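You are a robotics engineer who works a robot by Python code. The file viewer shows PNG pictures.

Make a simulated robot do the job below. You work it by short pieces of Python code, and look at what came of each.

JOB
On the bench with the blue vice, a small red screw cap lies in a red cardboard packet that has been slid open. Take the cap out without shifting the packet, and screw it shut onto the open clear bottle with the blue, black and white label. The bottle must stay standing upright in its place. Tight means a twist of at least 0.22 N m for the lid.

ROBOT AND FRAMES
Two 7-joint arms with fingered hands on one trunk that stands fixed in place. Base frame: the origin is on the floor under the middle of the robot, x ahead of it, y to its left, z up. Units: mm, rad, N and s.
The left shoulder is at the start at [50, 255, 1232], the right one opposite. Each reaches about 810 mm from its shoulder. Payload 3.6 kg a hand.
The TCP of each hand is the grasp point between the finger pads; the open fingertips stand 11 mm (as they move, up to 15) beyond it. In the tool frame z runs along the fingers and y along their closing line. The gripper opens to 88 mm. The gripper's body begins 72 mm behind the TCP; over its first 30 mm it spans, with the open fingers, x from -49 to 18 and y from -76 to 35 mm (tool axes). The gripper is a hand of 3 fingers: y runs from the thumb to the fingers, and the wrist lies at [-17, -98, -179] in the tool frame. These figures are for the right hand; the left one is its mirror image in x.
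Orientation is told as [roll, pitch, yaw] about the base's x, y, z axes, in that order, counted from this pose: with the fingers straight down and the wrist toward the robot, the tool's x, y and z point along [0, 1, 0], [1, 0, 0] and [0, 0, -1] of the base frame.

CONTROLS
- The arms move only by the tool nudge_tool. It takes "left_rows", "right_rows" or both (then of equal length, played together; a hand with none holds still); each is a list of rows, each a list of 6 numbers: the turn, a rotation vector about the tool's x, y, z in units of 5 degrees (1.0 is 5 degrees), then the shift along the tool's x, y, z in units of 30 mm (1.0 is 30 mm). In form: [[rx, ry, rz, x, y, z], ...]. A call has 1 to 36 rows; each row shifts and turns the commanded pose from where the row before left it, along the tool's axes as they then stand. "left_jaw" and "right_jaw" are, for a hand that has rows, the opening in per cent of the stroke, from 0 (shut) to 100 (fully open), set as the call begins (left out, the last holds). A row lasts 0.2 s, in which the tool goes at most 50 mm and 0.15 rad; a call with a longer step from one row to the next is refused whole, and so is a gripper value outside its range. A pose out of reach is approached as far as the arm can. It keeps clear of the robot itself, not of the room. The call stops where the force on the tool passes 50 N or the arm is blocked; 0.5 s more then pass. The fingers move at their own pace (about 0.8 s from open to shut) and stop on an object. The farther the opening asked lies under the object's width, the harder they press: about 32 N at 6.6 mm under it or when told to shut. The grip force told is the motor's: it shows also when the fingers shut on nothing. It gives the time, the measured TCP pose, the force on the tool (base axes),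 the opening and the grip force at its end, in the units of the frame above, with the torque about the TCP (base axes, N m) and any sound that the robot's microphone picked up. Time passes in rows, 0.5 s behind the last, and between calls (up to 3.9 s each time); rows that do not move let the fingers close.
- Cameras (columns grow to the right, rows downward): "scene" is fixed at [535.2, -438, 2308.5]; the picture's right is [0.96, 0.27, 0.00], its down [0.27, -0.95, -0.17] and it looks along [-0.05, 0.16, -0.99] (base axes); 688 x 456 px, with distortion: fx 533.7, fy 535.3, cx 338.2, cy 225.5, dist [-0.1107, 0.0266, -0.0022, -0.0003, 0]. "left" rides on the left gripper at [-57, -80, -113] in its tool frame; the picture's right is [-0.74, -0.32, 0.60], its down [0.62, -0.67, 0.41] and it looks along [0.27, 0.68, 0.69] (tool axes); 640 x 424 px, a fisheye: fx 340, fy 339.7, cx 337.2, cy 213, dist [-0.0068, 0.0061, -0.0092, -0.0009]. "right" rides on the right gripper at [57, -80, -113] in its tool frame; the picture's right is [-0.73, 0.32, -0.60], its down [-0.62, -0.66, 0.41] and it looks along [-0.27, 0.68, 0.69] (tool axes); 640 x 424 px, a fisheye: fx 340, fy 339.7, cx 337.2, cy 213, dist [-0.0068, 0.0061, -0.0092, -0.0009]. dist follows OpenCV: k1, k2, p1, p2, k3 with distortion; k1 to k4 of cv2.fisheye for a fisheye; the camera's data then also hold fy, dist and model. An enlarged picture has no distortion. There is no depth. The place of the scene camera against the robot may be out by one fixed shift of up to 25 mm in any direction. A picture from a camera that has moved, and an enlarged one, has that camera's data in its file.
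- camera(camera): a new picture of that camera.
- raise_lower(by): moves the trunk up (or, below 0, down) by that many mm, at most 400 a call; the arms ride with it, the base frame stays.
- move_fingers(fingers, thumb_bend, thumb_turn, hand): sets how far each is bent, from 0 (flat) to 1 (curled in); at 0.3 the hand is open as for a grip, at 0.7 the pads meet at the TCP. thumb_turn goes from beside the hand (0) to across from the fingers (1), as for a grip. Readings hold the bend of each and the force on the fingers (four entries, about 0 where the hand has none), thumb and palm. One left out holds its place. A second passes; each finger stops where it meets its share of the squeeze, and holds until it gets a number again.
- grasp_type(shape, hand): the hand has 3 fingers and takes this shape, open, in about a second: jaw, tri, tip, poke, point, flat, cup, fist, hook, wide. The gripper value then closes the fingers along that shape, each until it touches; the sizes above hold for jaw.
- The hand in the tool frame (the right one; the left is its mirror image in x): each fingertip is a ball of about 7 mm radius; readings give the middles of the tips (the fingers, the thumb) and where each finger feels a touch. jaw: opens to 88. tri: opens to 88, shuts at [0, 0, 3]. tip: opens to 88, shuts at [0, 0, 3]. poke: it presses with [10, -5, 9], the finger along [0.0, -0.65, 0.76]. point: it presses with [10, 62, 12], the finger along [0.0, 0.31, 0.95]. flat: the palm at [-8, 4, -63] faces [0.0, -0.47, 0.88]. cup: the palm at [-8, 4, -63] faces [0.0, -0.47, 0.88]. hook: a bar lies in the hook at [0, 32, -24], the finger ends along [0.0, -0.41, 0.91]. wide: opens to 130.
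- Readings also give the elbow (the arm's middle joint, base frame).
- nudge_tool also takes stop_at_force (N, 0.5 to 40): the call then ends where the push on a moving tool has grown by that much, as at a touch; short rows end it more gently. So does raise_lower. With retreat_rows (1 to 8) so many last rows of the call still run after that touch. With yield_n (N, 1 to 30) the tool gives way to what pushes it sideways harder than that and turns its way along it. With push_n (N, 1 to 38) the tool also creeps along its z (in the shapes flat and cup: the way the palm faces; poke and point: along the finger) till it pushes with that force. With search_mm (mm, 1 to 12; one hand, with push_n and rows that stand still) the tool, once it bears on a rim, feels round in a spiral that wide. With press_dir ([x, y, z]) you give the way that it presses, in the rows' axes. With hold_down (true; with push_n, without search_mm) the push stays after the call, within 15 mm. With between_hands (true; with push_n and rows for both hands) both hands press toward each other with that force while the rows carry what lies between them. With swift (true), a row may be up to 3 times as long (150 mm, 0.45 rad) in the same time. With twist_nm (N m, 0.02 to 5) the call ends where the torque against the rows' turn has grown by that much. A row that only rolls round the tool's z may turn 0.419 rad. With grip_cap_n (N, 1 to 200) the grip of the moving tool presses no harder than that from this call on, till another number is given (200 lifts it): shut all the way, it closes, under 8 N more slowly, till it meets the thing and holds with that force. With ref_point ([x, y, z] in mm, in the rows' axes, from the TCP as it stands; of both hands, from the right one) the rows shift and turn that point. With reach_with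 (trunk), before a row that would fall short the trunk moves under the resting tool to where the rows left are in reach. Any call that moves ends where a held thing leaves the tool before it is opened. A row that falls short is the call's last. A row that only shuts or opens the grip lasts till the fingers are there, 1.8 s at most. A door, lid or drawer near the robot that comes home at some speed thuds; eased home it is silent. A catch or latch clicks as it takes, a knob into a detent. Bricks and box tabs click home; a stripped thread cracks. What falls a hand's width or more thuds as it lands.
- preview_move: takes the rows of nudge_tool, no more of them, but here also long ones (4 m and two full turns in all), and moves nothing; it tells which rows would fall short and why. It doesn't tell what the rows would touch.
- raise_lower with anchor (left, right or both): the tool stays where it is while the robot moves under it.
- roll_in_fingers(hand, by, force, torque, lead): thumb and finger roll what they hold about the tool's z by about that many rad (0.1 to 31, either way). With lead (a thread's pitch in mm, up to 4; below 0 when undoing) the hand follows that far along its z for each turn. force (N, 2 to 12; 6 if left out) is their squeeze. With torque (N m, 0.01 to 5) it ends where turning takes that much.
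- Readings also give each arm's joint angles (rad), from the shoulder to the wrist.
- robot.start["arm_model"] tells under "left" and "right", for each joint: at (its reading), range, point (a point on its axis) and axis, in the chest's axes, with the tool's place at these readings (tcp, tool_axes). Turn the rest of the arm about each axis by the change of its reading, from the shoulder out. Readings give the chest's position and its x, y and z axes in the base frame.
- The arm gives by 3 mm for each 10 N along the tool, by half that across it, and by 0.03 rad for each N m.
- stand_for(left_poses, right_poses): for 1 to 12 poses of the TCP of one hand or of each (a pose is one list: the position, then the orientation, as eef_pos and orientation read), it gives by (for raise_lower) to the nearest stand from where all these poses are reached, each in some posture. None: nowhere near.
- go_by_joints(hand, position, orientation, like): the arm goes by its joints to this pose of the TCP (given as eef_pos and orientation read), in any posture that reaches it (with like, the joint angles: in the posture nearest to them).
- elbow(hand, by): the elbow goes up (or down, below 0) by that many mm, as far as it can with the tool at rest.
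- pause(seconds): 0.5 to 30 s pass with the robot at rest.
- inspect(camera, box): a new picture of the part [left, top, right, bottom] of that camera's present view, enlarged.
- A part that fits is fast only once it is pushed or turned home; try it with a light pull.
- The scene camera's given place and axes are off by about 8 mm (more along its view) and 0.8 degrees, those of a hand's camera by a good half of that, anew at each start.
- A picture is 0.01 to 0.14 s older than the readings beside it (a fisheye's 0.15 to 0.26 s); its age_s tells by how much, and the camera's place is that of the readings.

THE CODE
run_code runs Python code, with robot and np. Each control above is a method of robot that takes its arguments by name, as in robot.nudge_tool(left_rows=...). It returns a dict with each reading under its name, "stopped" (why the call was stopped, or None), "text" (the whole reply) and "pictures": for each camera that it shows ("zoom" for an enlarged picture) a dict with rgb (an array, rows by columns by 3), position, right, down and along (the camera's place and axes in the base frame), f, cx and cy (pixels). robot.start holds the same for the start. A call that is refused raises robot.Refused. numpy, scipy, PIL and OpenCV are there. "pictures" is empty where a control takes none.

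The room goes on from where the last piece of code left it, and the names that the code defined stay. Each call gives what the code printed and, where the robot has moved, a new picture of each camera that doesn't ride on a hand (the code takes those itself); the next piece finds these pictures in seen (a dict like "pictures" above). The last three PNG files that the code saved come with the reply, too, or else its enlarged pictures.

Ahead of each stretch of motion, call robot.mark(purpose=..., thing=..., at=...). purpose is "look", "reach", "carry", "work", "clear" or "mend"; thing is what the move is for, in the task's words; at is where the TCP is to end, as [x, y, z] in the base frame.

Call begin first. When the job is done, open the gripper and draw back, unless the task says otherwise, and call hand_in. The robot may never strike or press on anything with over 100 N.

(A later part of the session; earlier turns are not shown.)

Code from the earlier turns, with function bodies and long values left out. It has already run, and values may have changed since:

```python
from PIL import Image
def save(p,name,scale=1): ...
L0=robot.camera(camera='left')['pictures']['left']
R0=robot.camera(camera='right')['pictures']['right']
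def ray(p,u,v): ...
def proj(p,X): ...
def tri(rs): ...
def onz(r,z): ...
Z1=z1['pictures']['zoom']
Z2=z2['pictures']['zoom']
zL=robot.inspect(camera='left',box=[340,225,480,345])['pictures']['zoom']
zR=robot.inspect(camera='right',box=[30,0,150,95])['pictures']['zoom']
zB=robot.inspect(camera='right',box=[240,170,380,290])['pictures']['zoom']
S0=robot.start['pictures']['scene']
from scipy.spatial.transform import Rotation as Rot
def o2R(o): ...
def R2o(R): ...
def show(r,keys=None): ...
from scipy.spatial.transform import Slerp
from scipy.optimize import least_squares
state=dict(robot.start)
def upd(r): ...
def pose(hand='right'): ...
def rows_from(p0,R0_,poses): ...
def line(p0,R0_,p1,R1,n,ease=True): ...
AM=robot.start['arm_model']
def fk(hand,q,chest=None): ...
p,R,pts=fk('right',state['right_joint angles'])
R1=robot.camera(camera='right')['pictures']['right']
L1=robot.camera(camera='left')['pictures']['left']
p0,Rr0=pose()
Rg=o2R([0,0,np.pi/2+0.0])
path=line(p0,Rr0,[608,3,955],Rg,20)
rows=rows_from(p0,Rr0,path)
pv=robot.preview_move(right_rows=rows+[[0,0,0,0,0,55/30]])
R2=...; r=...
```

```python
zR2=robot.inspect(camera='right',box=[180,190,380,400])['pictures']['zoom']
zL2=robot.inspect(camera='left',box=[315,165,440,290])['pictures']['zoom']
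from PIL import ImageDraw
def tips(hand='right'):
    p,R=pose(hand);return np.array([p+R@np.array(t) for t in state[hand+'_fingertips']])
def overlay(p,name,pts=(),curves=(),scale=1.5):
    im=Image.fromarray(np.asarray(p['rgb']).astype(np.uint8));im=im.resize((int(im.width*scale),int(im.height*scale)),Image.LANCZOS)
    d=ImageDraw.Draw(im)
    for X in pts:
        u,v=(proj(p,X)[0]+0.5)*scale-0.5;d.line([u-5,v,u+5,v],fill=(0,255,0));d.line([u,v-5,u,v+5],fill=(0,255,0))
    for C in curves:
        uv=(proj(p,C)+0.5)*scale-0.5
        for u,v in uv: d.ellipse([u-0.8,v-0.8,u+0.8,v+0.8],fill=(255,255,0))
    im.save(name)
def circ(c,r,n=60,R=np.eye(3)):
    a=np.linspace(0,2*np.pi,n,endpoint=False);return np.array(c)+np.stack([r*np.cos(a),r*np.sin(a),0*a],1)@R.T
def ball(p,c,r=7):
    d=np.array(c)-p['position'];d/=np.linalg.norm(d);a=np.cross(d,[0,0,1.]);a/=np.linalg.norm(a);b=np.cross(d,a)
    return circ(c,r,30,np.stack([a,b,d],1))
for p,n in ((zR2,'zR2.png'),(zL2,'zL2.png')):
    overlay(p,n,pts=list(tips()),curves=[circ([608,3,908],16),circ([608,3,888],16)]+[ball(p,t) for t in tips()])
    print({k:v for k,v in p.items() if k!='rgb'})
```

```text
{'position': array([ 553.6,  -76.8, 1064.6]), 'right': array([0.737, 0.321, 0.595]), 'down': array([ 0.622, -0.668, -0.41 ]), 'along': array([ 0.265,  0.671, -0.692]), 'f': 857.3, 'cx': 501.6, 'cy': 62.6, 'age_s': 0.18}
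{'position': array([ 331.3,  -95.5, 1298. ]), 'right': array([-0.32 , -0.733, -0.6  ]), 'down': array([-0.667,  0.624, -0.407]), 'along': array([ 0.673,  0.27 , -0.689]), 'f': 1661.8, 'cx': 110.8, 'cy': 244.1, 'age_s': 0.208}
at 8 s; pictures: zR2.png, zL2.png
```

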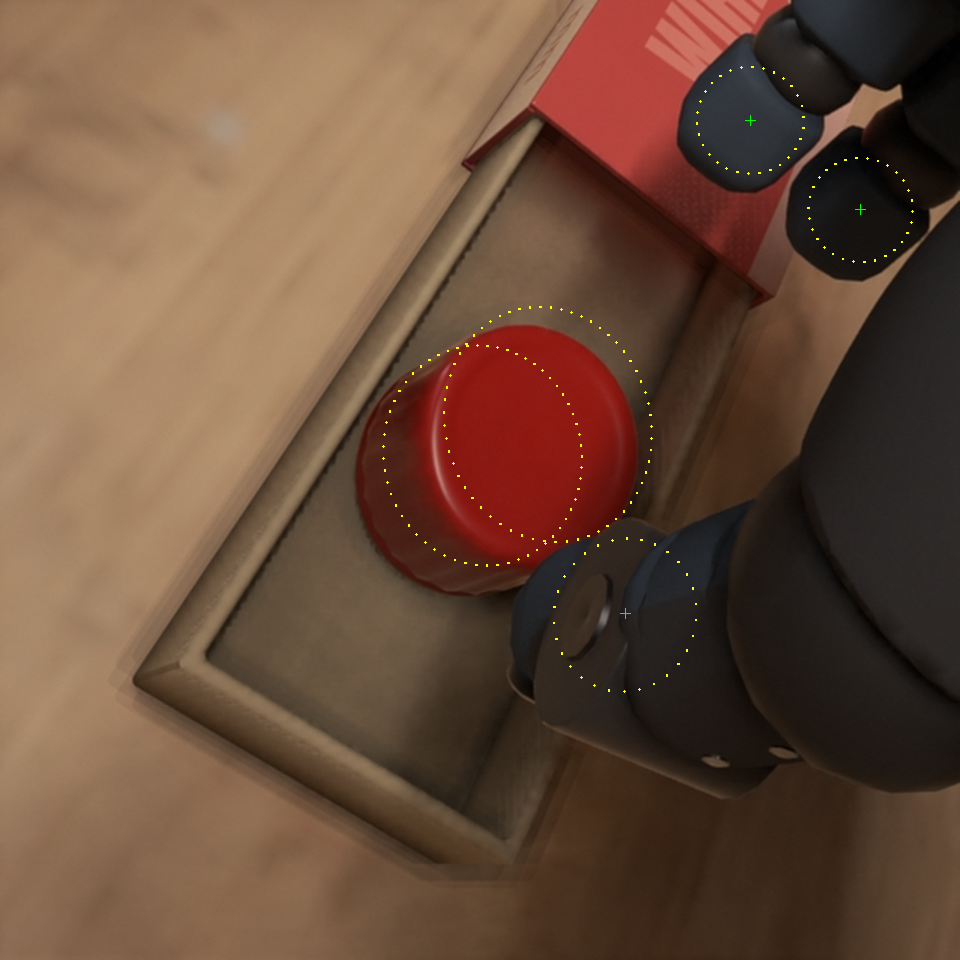

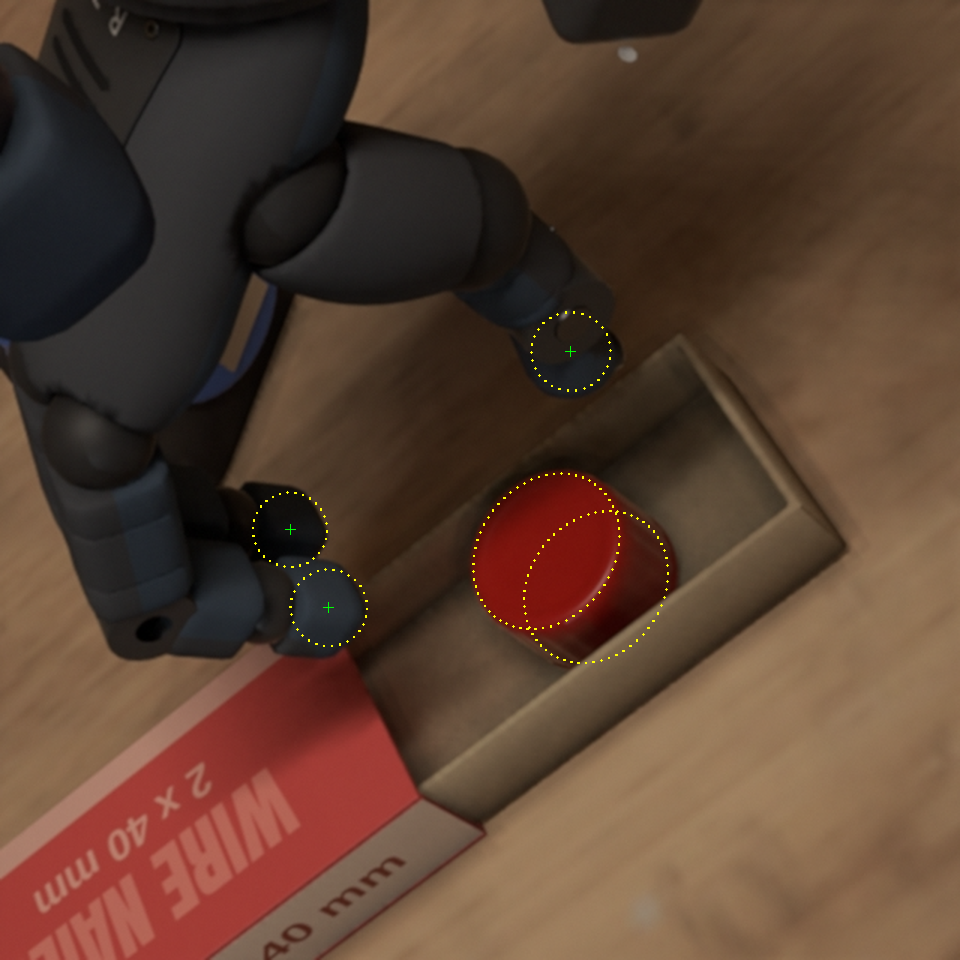

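```python
CAM_R={'right':np.array([[-0.73,0.32,-0.60],[-0.62,-0.66,0.41],[-0.27,0.68,0.69]])}
def corr(p,x):
    # x: 3 shift (camera axes, mm), 3 rot (camera axes, rad)
    q=dict(p);C=np.stack([p['right'],p['down'],p['along']],1)
    U,_,Vt=np.linalg.svd(C);C=U@Vt
    q['position']=np.array(p['position'])+C@x[:3]
    C2=C@Rot.from_rotvec(x[3:6]).as_matrix()
    q['right'],q['down'],q['along']=C2[:,0],C2[:,1],C2[:,2]
    return q
def s15(u,v): return ((u+0.5)/1.5-0.5,(v+0.5)/1.5-0.5)
views={'Z1':(Z1,'s'),'Z2':(Z2,'s'),'S0':(S0,'s'),'zL':(zL,'l'),'zL2':(zL2,'l'),'zR':(zR,'r'),'zR2':(zR2,'r'),'R0':(R0,'r'),'R1':(R1,'r'),'R2':(R2,'r'),'L0':(L0,'l'),'L1':(L1,'l'),'zB':(zB,'r')}
obs={
'A':{'Z1':(215,400),'zL':(493,214),'zR':(452,597),'zR2':s15(190,657),'zL2':s15(795,503)},
'A0':{'zL':(508,229),'zR2':s15(133,680),'zL2':s15(848,546)},
'B':{'Z1':(298,419),'zL':(430,132),'zR':(482,587),'zR2':s15(513,856),'zL2':s15(683,339)},
'S1':{'Z1':(312,31),'zL':(91,494),'zR':(276,457),'R2':s15(516,179)},
'S2':{'Z1':(402,54),'zL':(49,396),'zR':(324,454)},
'S3':{'Z1':(255,239),'zL':(316,339),'zR':(383,541),'zR2':s15(533,105),'zL2':s15(420,797)},
'S30':{'zL':(339,352),'zR2':s15(463,163),'zL2':s15(486,831)},
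'S4':{'Z1':(347,264),'zL':(260,243),'zR':(422,535),'zR2':s15(773,296)},
'spot':{'zL':(421,392),'zR2':s15(222,128),'zL2':s15(645,912)},
'spot2':{'Z1':(267,13),'zR':(241,469),'R2':s15(467,165)},
'cap':{'Z1':(277,329),'zL':(372,228),'zR':(436,563),'zR2':s15(535,443),'zL2':s15(546,549)},
'corner':{'Z2':(108,400),'R0':s15(459,482)},
'spot3':{'R0':s15(188,267),'R1':s15(208,186),'L0':s15(874,359),'L1':s15(877,297)},
'spot4':{'R0':s15(342,292),'R1':s15(395,227),'L0':s15(898,211),'L1':s15(895,127)},
}
T2=tips()
known=[('zR2',T2[0],s15(750,118),4),('zR2',T2[1],s15(856,208),4),('zL2',T2[0],s15(322,608),4),('zL2',T2[2],s15(570,350),4)]
def BA(obs,known,extra=None,x0e=()):
    names=list(obs);X0=[tri([ray(views[v][0],*uv) for v,uv in obs[n].items()])[0] for n in names]
    idx={'s':0,'l':6,'r':12}
    def res(x):
        cv={k:corr(p,x[idx[c]:idx[c]+6]) for k,(p,c) in views.items()}
        out=[x[0:3]/14,x[3:6]/0.01,x[6:9]/3,x[9:12]/0.006,x[12:15]/3,x[15:18]/0.006]
        for i,n in enumerate(names):
            X=x[18+3*i:21+3*i]
            for v,uv in obs[n].items():
                p=cv[v];d=np.linalg.norm(X-p['position']);sg=np.sqrt(1.0+(p['f']*0.0012)**2+(p['f']*0.5/d)**2)
                out.append((proj(p,X)[0]-uv)/sg)
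        for v,X,uv,sg in known: out.append((proj(cv[v],X)[0]-uv)/sg)
        if extra: out.append(extra(cv,x[18+3*len(names):]))
        return np.concatenate(out)
    s=least_squares(res,np.r_[np.zeros(18),np.ravel(X0),x0e],x_scale='jac',loss='soft_l1')
    x=s.x;cov=np.linalg.inv(s.jac.T@s.jac);sd=np.sqrt(np.diag(cov))
    print('cost',s.cost,len(s.fun));print('s',x[:6],'\nl',x[6:12],'\nr',x[12:18],sd[12:18])
    P={n:x[18+3*i:21+3*i] for i,n in enumerate(names)}
    for i,n in enumerate(names): print(n,P[n],sd[18+3*i:21+3*i])
    if extra: print('extra',x[18+3*len(names):],sd[18+3*len(names):])
    return x,P
xb,P=BA(obs,known)
cr=lambda p:corr(p,xb[12:18]);cl=lambda p:corr(p,xb[6:12]);cs=lambda p:corr(p,xb[:6])
c=P['cap']
for p,n in ((cr(zR2),'zR2.png'),(cl(zL2),'zL2.png')):
    overlay(p,n,pts=list(tips())+list(P.values()),curves=[circ(c-[0,0,1],16),circ(c-[0,0,20],17)]+[ball(p,t) for t in tips()])
```

```text
cost 14.805839081793385 132
s [ 3.682  1.148 21.261 -0.002  0.001 -0.005] 
l [ 0.624 -0.084  4.945 -0.001  0.003 -0.001] 
r [ 1.216  0.777  1.518  0.003 -0.002 -0.005] [0.865 0.961 1.591 0.004 0.003 0.002]
A [586.519 -41.391 899.625] [1.197 1.103 2.582]
A0 [586.025 -41.968 878.792] [1.194 1.065 2.826]
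B [633.302 -41.34  898.662] [1.704 1.18  2.84 ]
S1 [584.438 172.719 902.328] [1.283 2.333 2.47 ]
S2 [635.436 174.067 902.651] [1.873 2.64  3.246]
S3 [584.191  48.306 902.083] [1.039 1.467 2.111]
S30 [584.024  48.193 877.634] [1.065 1.459 2.313]
S4 [636.164  48.79  901.262] [1.518 1.868 2.713]
spot [550.52   27.257 876.638] [0.926 1.319 2.303]
spot2 [557.995 186.691 877.543] [1.345 2.733 2.83 ]
cap [609.213   1.671 904.843] [1.424 1.3   2.569]
corner [ 480.716 -647.549  880.065] [ 4.794  4.869 10.671]
spot3 [ 479.188 -240.727  882.64 ] [2.386 1.333 3.585]
spot4 [ 590.132 -397.968  884.191] [3.549 1.735 4.31 ]
at 8 s; pictures: zR2.png, zL2.png
```

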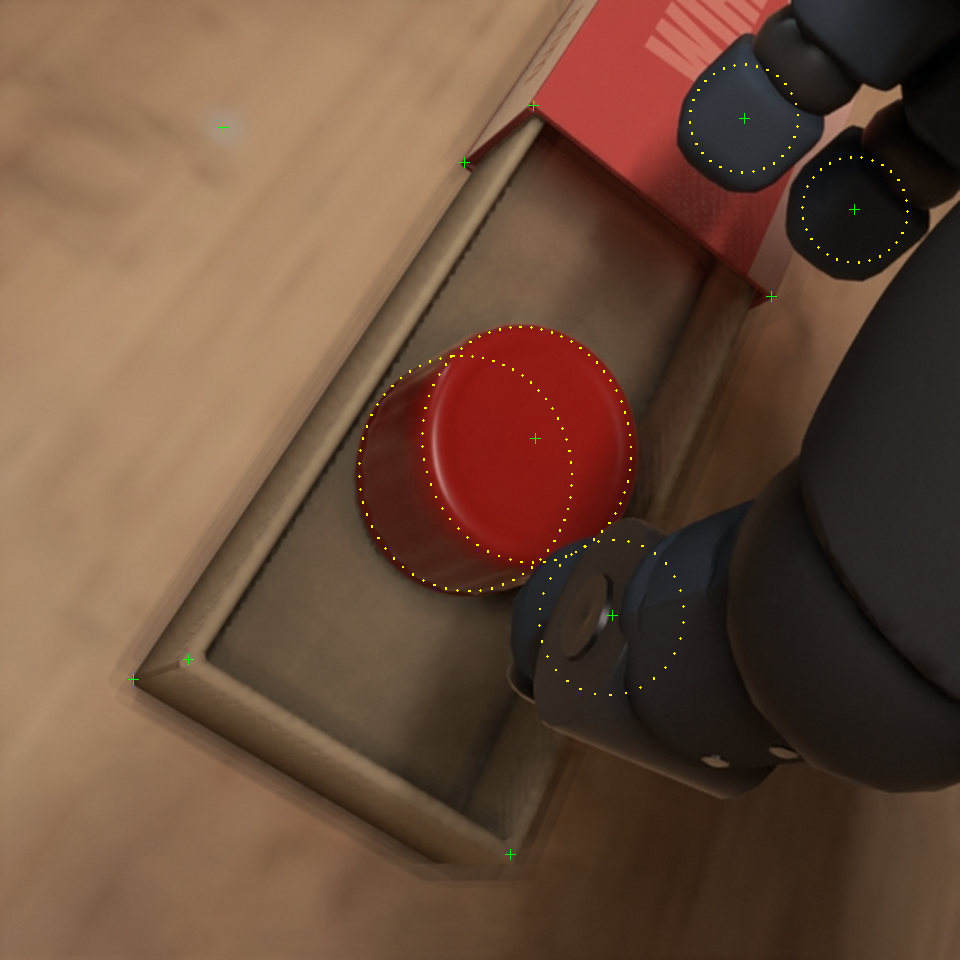

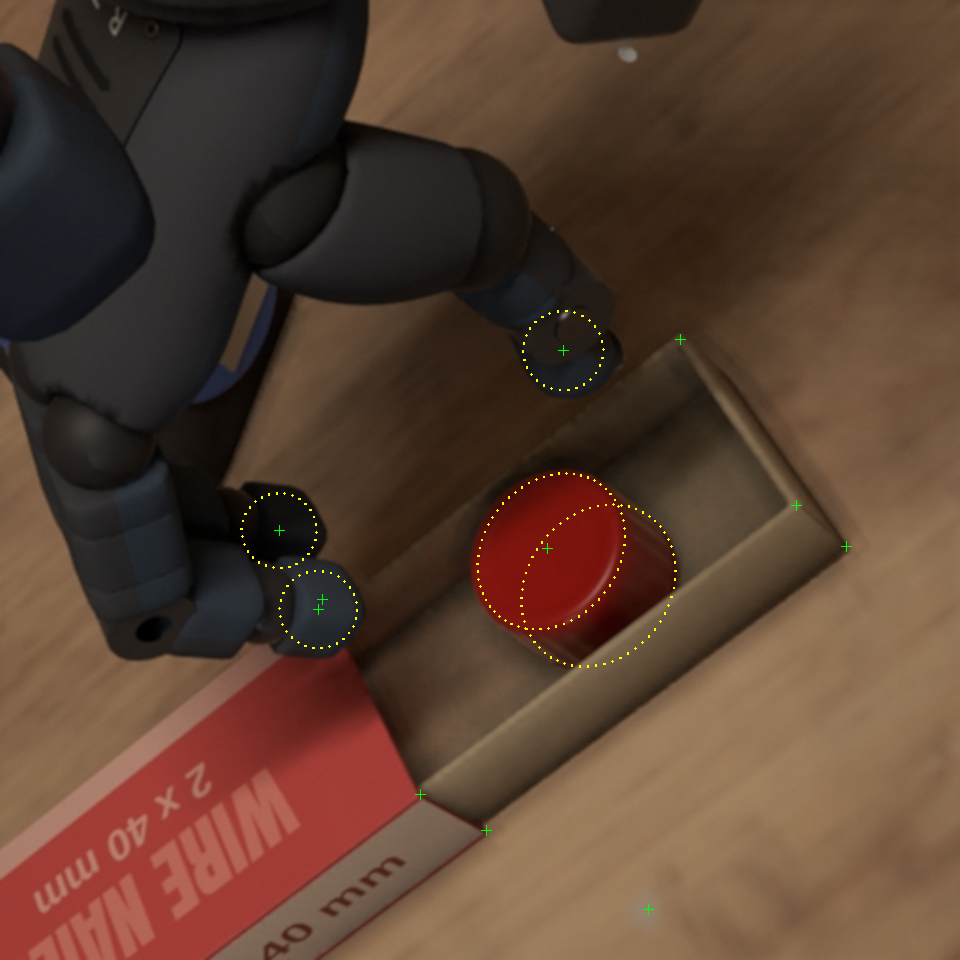

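```python
pR,RR=pose()
def onx(r,x):
    o,d=r;return o+d*(x-o[0])/d[0]
q=cl(zL2)
for name,uv,xs in [('screw',(150,630),(591,)),('low1',(125,657),(592,596)),('low2',(180,657),(592,596)),('low3',(235,655),(592,596)),('low4',(290,655),(592,596)),('low5',(335,656),(594,597)),('front',(366,610),(600,)),('th tip',(570,397),(606,)),('th back',(622,350),(604,608)),('th back2',(612,290),(602,606)),('th back3',(548,225),(604,610)),('th screw',(565,320),(601,))]:
    print(name,[RR.T@(onx(ray(q,*s15(*uv)),x)-pR) for x in xs])
zs=robot.inspect(camera='right',box=[300,110,480,290])['pictures']['zoom'];save(zs,'f.png',1.4)
zs2=robot.inspect(camera='left',box=[315,215,385,275])['pictures']['zoom'];save(zs2,'f2.png',1.4)
```

```text
screw [array([ 19.155,  46.89 , -32.155])]
low1 [array([ 18.148,  54.5  , -29.561]), array([ 14.138,  56.869, -24.706])]
low2 [array([ 18.13 ,  49.294, -20.044]), array([ 14.12 ,  51.582, -15.041])]
low3 [array([ 18.113,  43.61 , -10.742]), array([14.102, 45.811, -5.595])]
low4 [array([18.094, 38.147, -0.767]), array([14.083, 40.262,  4.535])]
low5 [array([16.072, 34.774, 10.533]), array([13.063, 36.31 , 14.609])]
front [array([10.068, 26.448, 13.496])]
th tip [array([  4.086, -27.527,   9.649])]
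th back [array([  6.097, -40.543,   5.856]), array([  2.086, -39.69 ,  11.02 ])]
th back2 [array([  8.132, -47.638, -11.327]), array([  4.122, -46.884,  -6.381])]
th back3 [array([  6.175, -48.207, -32.448]), array([  0.161, -47.097, -25.555])]
th screw [array([  9.136, -38.674, -14.248])]
at 8 s; pictures: f.png, f2.png
```

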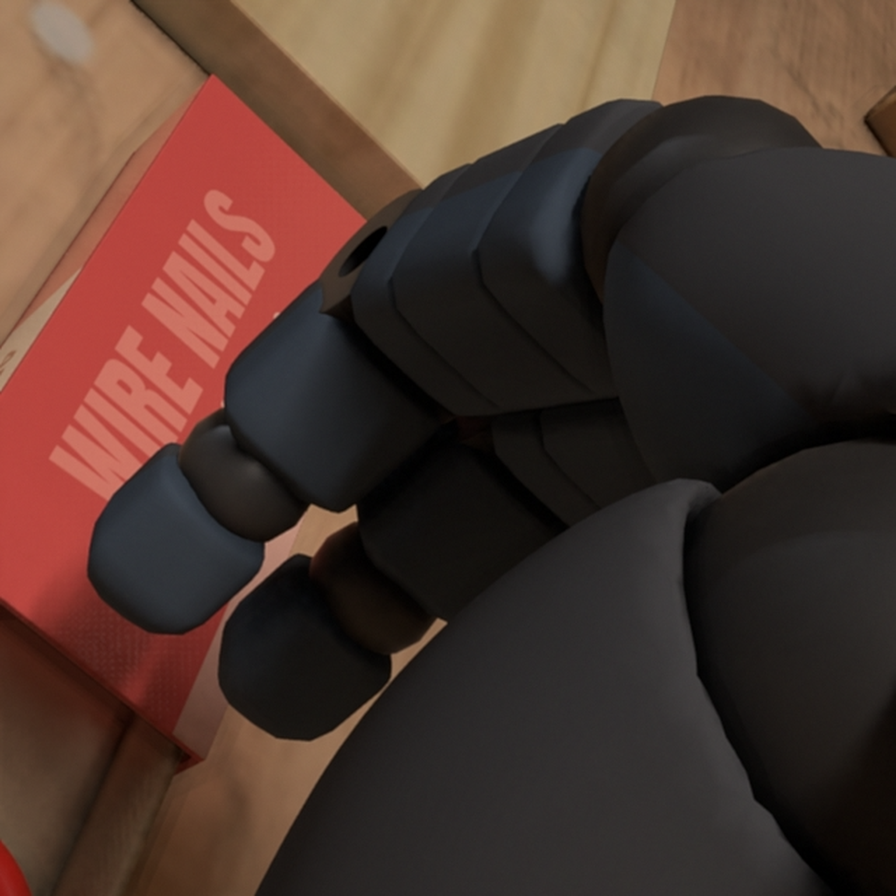

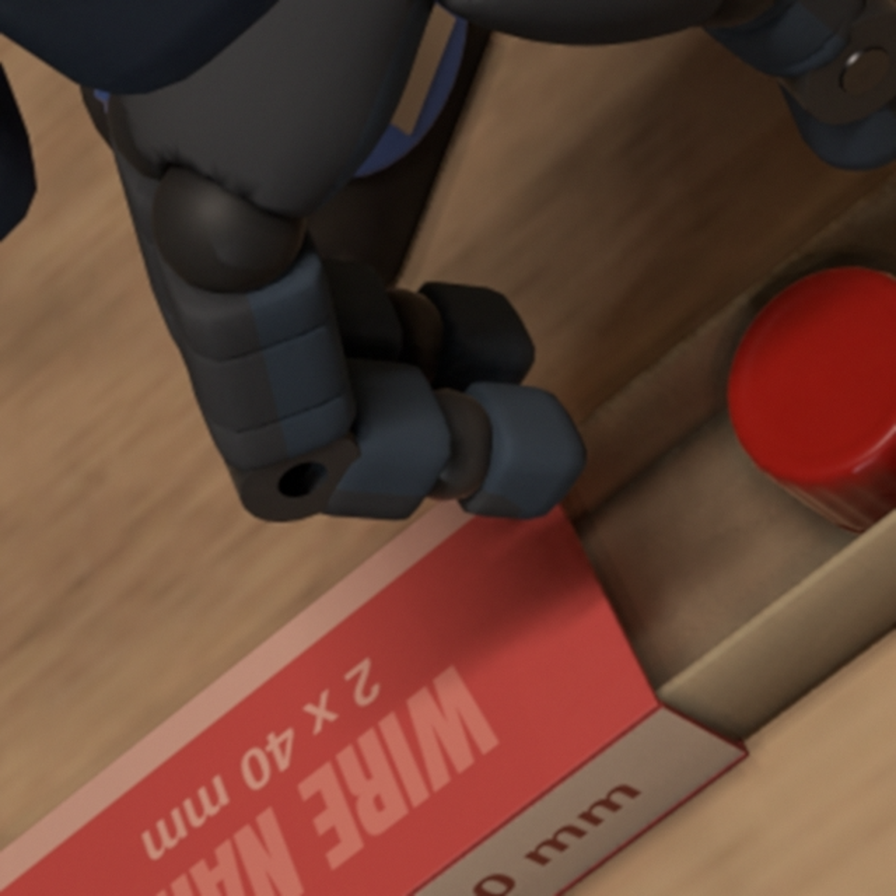

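```python
def go(tgt,Rt,n,ease=True,**kw):
    p0,R0_=pose()
    rows=rows_from(p0,R0_,line(p0,R0_,tgt,Rt,n,ease))
    r=upd(robot.nudge_tool(right_rows=rows,**kw));brief(r);return r
def brief(r):
    print('\n'.join(l for l in r['text'].split('\n') if not l.startswith(('left_','chest','trunk travel'))));print('stopped:',r['stopped'])
r=go([609.4,2.2,914],Rg,4,right_jaw=47)
zR3=robot.inspect(camera='right',box=[230,190,430,400])['pictures']['zoom']
zL3=robot.inspect(camera='left',box=[345,195,440,290])['pictures']['zoom']
for p,n in ((cr(zR3),'zR3.png'),(cl(zL3),'zL3.png')):
    overlay(p,n,pts=list(tips())+list(P.values()),curves=[circ(c-[0,0,1],16),circ(c-[0,0,20],17)]+[ball(p,t) for t in tips()])
```

```text
t: 9.5
right_eef_pos: [608.2, 3.0, 915.6]
right_orientation: [0.0, 0.003, 1.571]
right_ft_force: [0.6, 0.6, -0.9]
right_torque: [0.0, 0.0, -0.01]
right_finger_gap: 39.3
right_grip_force: 0.0
right_shape: jaw
right_bend: [0.51, 0.52, 1.0]
right_finger forces: [0.0, 0.1, 0.0, 0.0, 0.1, 0.0]
right_fingertips: [[10.7, 27.9, 3.8], [-10.3, 27.8, 3.4], [-1.1, -28.0, 2.9]]
right_joint angles: [1.508, 0.11, -0.946, 1.054, 1.47, -1.456, -0.756]
right_elbow: [405.1, -267.1, 1014.7]
right joints allow a turn about the tool's z of: [2.967, -0.524]
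stopped: None
at 10 s; pictures: scene, zR3.png, zL3.png
```

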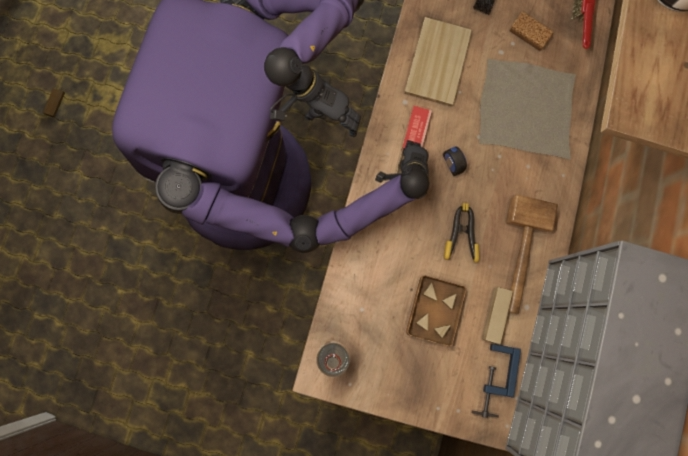

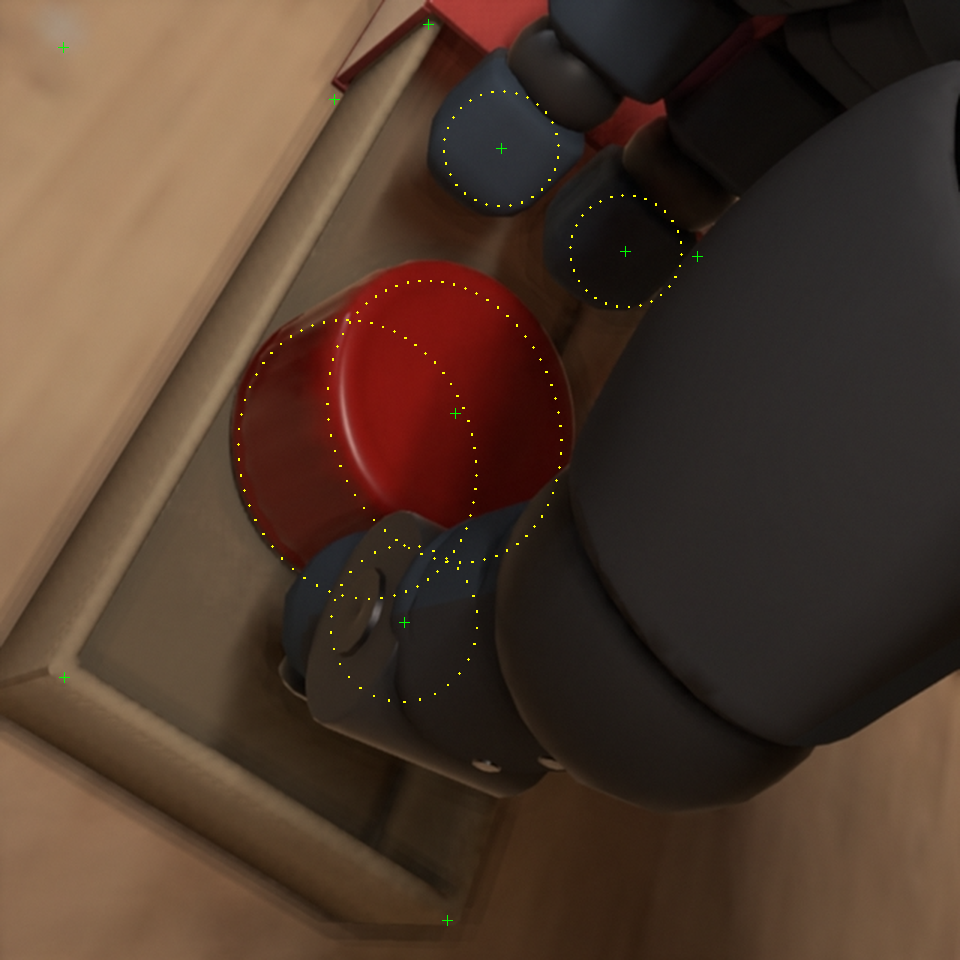

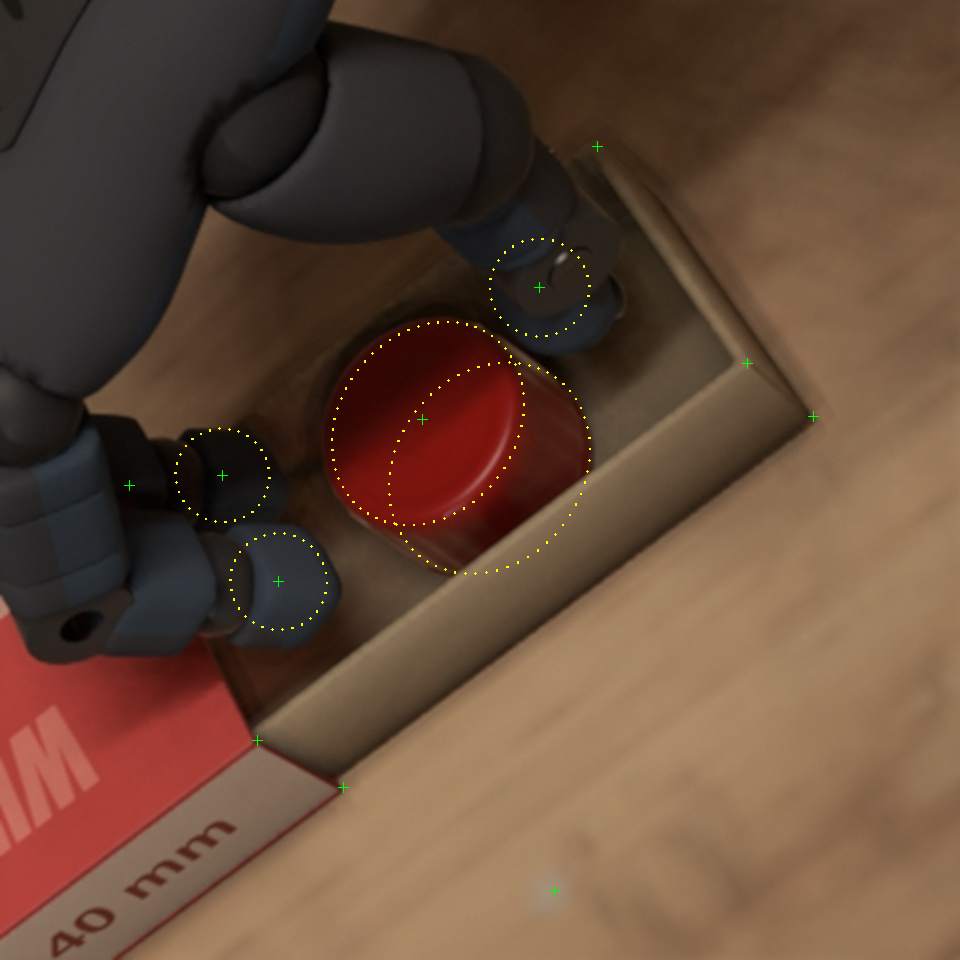

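```python
r=upd(robot.nudge_tool(right_rows=[[0,0,0,-0.2/30,-0.1/30,5/30]]*3,stop_at_force=4));brief(r)
if r['stopped'] is None:
    r=upd(robot.nudge_tool(right_rows=[[0]*6]*3,right_jaw=0));brief(r)
zR4=robot.inspect(camera='right',box=[250,190,450,400])['pictures']['zoom']
zL4=robot.inspect(camera='left',box=[345,195,440,290])['pictures']['zoom']
for p,n in ((cr(zR4),'zR4.png'),(cl(zL4),'zL4.png')):
    overlay(p,n,pts=list(tips())+list(P.values()),curves=[circ(c-[0,0,1],16),circ(c-[0,0,20],17)]+[ball(p,t) for t in tips()])
```

```text
t: 10.5
right_eef_pos: [608.5, 0.9, 901.2]
right_orientation: [0.002, 0.003, 1.569]
right_ft_force: [-1.8, -0.2, 0.7]
right_torque: [0.0, 0.01, -0.02]
right_finger_gap: 39.3
right_grip_force: 0.1
right_shape: jaw
right_bend: [0.51, 0.52, 1.0]
right_finger forces: [0.1, 0.1, 0.0, 0.0, 0.0, 0.1]
right_fingertips: [[10.7, 27.9, 3.8], [-10.3, 27.8, 3.4], [-1.1, -28.0, 2.9]]
right_joint angles: [1.496, 0.126, -0.983, 1.054, 1.491, -1.422, -0.771]
right_elbow: [402.4, -269.2, 1009.9]
right joints allow a turn about the tool's z of: [2.967, -0.524]
stopped: None
t: 11.7
right_eef_pos: [606.7, 1.5, 900.4]
right_orientation: [0.002, 0.003, 1.569]
right_ft_force: [-0.4, 1.3, 0.0]
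right_mean force: [-0.17, -0.04, -0.05]
right_torque: [0.02, 0.01, 0.0]
right_finger_gap: 27.4
right_grip_force: 0.1
right_shape: jaw
right_bend: [0.58, 0.56, 1.0]
right_finger forces: [0.0, 1.2, 0.0, 0.0, 1.1, 0.1]
right_fingertips: [[10.2, 21.1, 4.0], [-9.7, 21.2, 4.2], [-0.3, -24.8, 2.9]]
right_touch: [-, [-7.4, 15.0, 4.3], [-0.9, -18.2, 3.0]]
right_joint angles: [1.494, 0.126, -0.983, 1.059, 1.489, -1.421, -0.768]
right_elbow: [400.1, -269.7, 1009.4]
right joints allow a turn about the tool's z of: [2.967, -0.524]
stopped: None
at 12 s; pictures: scene, zR4.png, zL4.png
```

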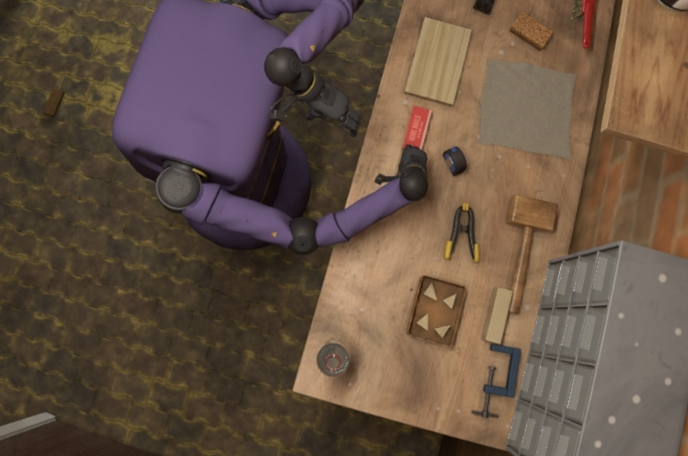

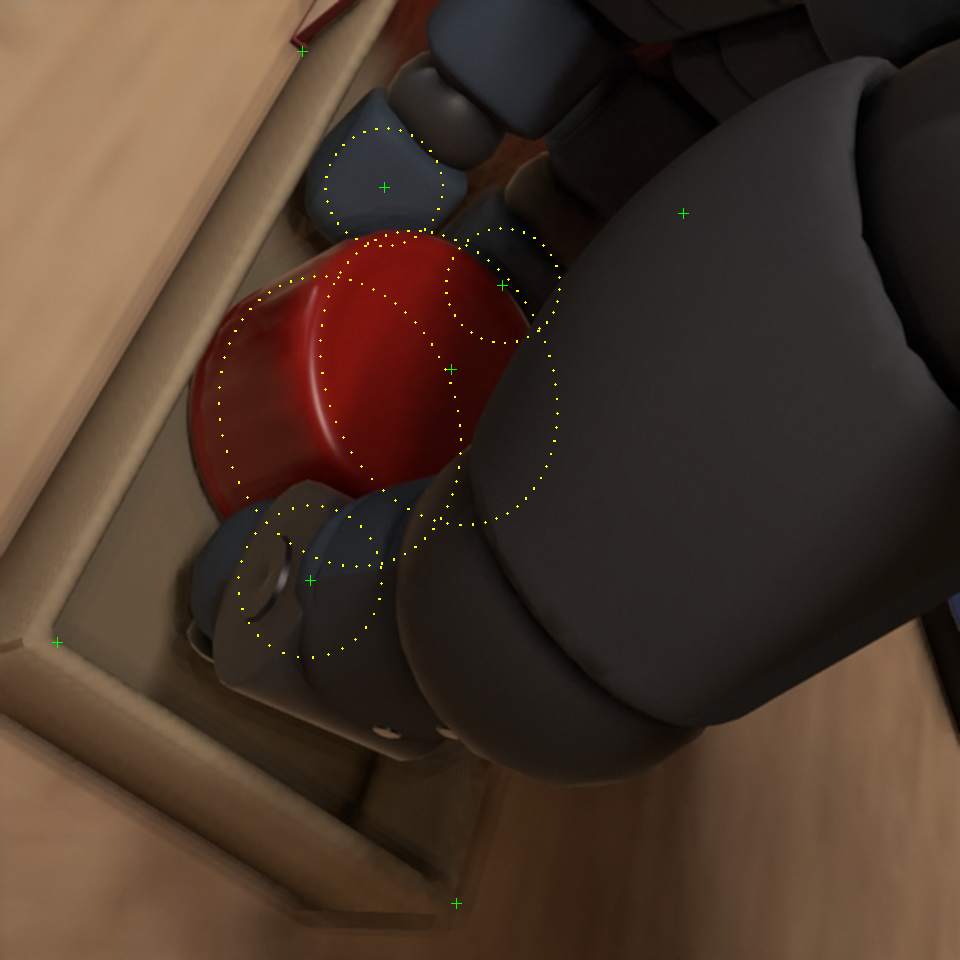

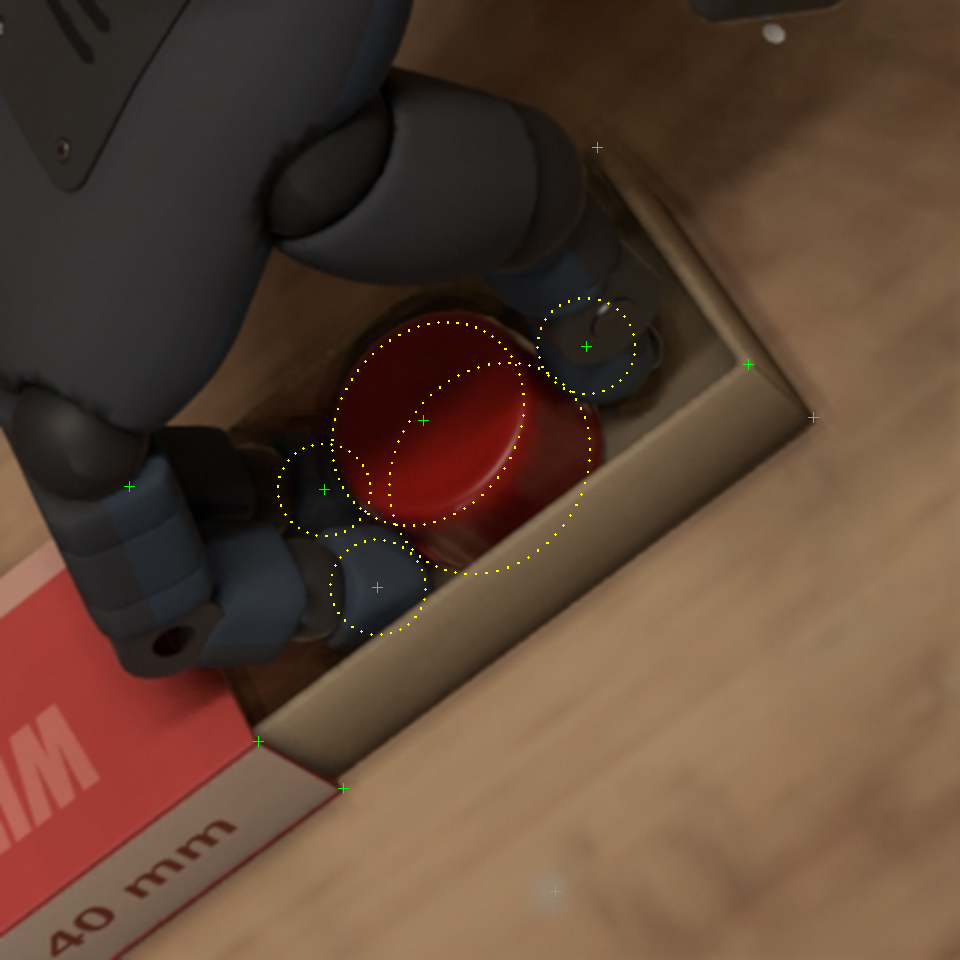

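```python
r=upd(robot.pause(seconds=0.6));brief(r)
zR4=robot.inspect(camera='right',box=[250,190,450,400])['pictures']['zoom']
zL4=robot.inspect(camera='left',box=[345,195,440,290])['pictures']['zoom']
for p,n in ((cr(zR4),'zR4.png'),(cl(zL4),'zL4.png')):
    overlay(p,n,pts=list(tips())+list(P.values()),curves=[circ(c-[0,0,1],16),circ(c-[0,0,20],17)]+[ball(p,t) for t in tips()])
```

```text
t: 12.3
right_eef_pos: [606.7, 1.5, 900.4]
right_orientation: [0.002, 0.003, 1.569]
right_ft_force: [-1.3, 0.0, 0.1]
right_mean force: [0.01, 0.01, 0.06]
right_torque: [-0.02, 0.01, -0.01]
right_finger_gap: 26.8
right_grip_force: 5.3
right_shape: jaw
right_bend: [0.58, 0.55, 1.0]
right_finger forces: [0.0, 1.5, 0.0, 0.0, 1.4, 0.0]
right_fingertips: [[10.1, 20.7, 4.1], [-10.5, 20.4, 4.1], [0.4, -25.6, 3.1]]
right_touch: [-, [-7.9, 14.4, 4.5], [-0.5, -19.8, 2.9]]
right_joint angles: [1.494, 0.126, -0.983, 1.059, 1.489, -1.421, -0.768]
right_elbow: [400.1, -269.7, 1009.4]
stopped: None
at 12 s; pictures: scene, zR4.png, zL4.png
```

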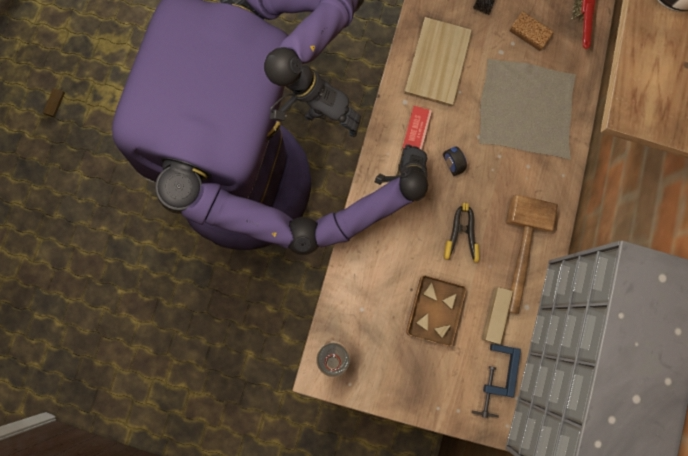

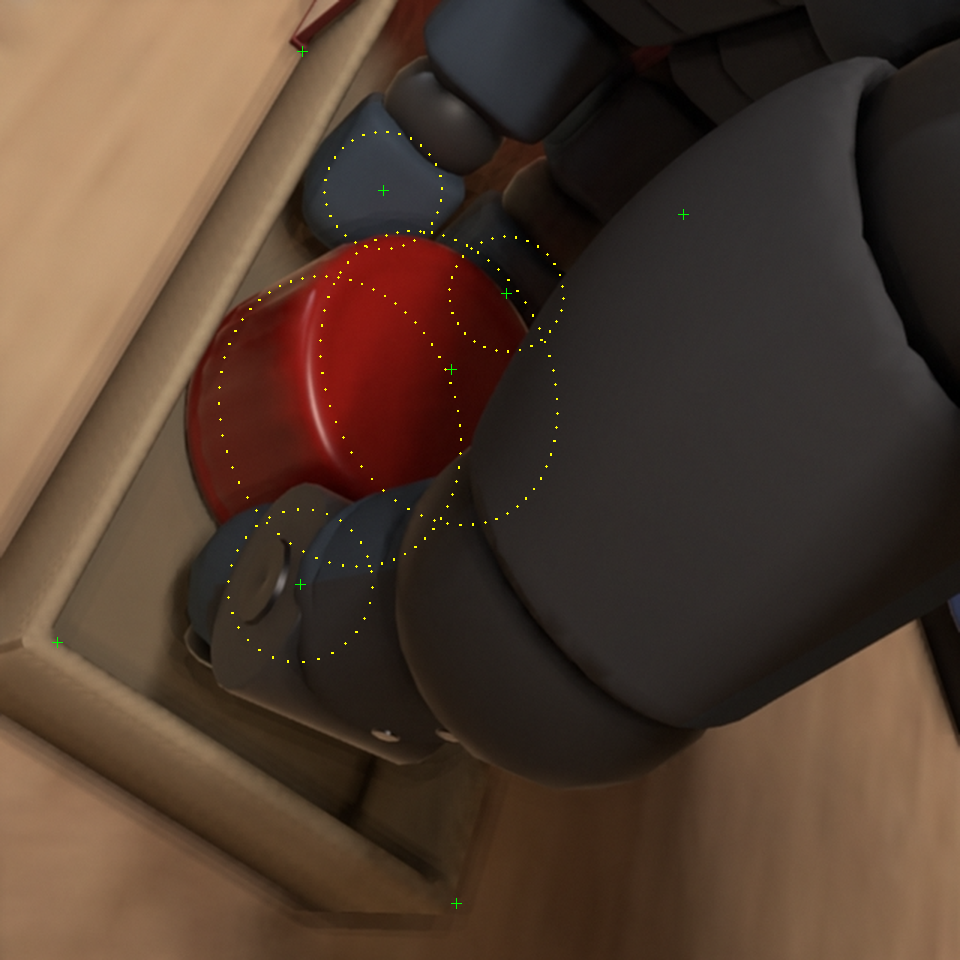

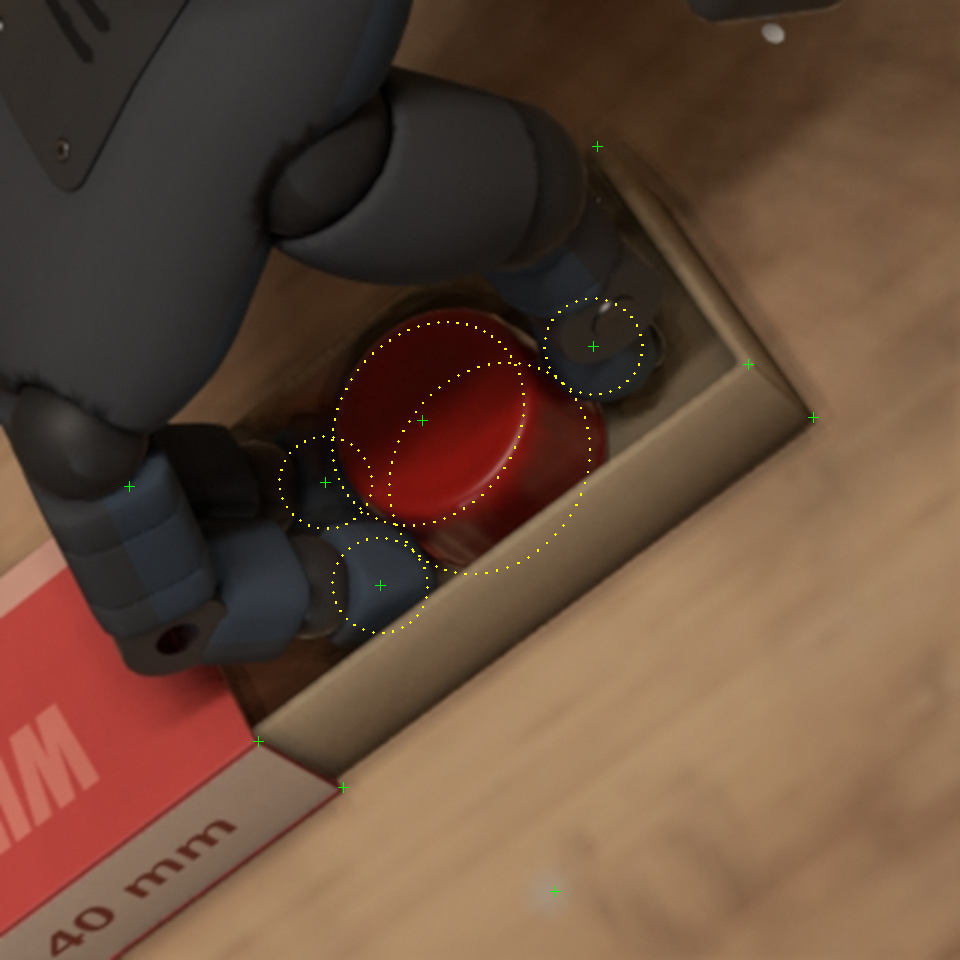

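```python
r=upd(robot.pause(seconds=1.0));brief(r)
zR4=robot.inspect(camera='right',box=[250,190,450,400])['pictures']['zoom']
zL4=robot.inspect(camera='left',box=[345,195,440,290])['pictures']['zoom']
for p,n in ((cr(zR4),'zR4.png'),(cl(zL4),'zL4.png')):
    overlay(p,n,pts=list(tips())+list(P.values()),curves=[circ(c-[0,0,1],16),circ(c-[0,0,20],17)]+[ball(p,t) for t in tips()])
```

```text
t: 13.3
right_eef_pos: [606.7, 1.5, 900.4]
right_orientation: [0.002, 0.003, 1.569]
right_ft_force: [-0.4, 0.8, -0.8]
right_mean force: [0.12, 0.35, 0.36]
right_torque: [0.01, 0.05, -0.01]
right_finger_gap: 21.5
right_grip_force: 22.4
right_shape: jaw
right_bend: [0.6, 0.6, 0.99]
right_finger forces: [7.5, 24.1, 0.1, 0.0, 30.4, 0.0]
right_fingertips: [[10.1, 17.8, 3.5], [-9.6, 17.7, 2.0], [4.5, -21.4, 1.7]]
right_touch: [[6.9, 14.1, 3.1], [-8.4, 14.9, 3.0], [3.3, -16.3, 1.6]]
right_joint angles: [1.494, 0.126, -0.983, 1.059, 1.489, -1.421, -0.768]
right_elbow: [400.1, -269.7, 1009.4]
stopped: None
at 13 s; pictures: scene, zR4.png, zL4.png
```

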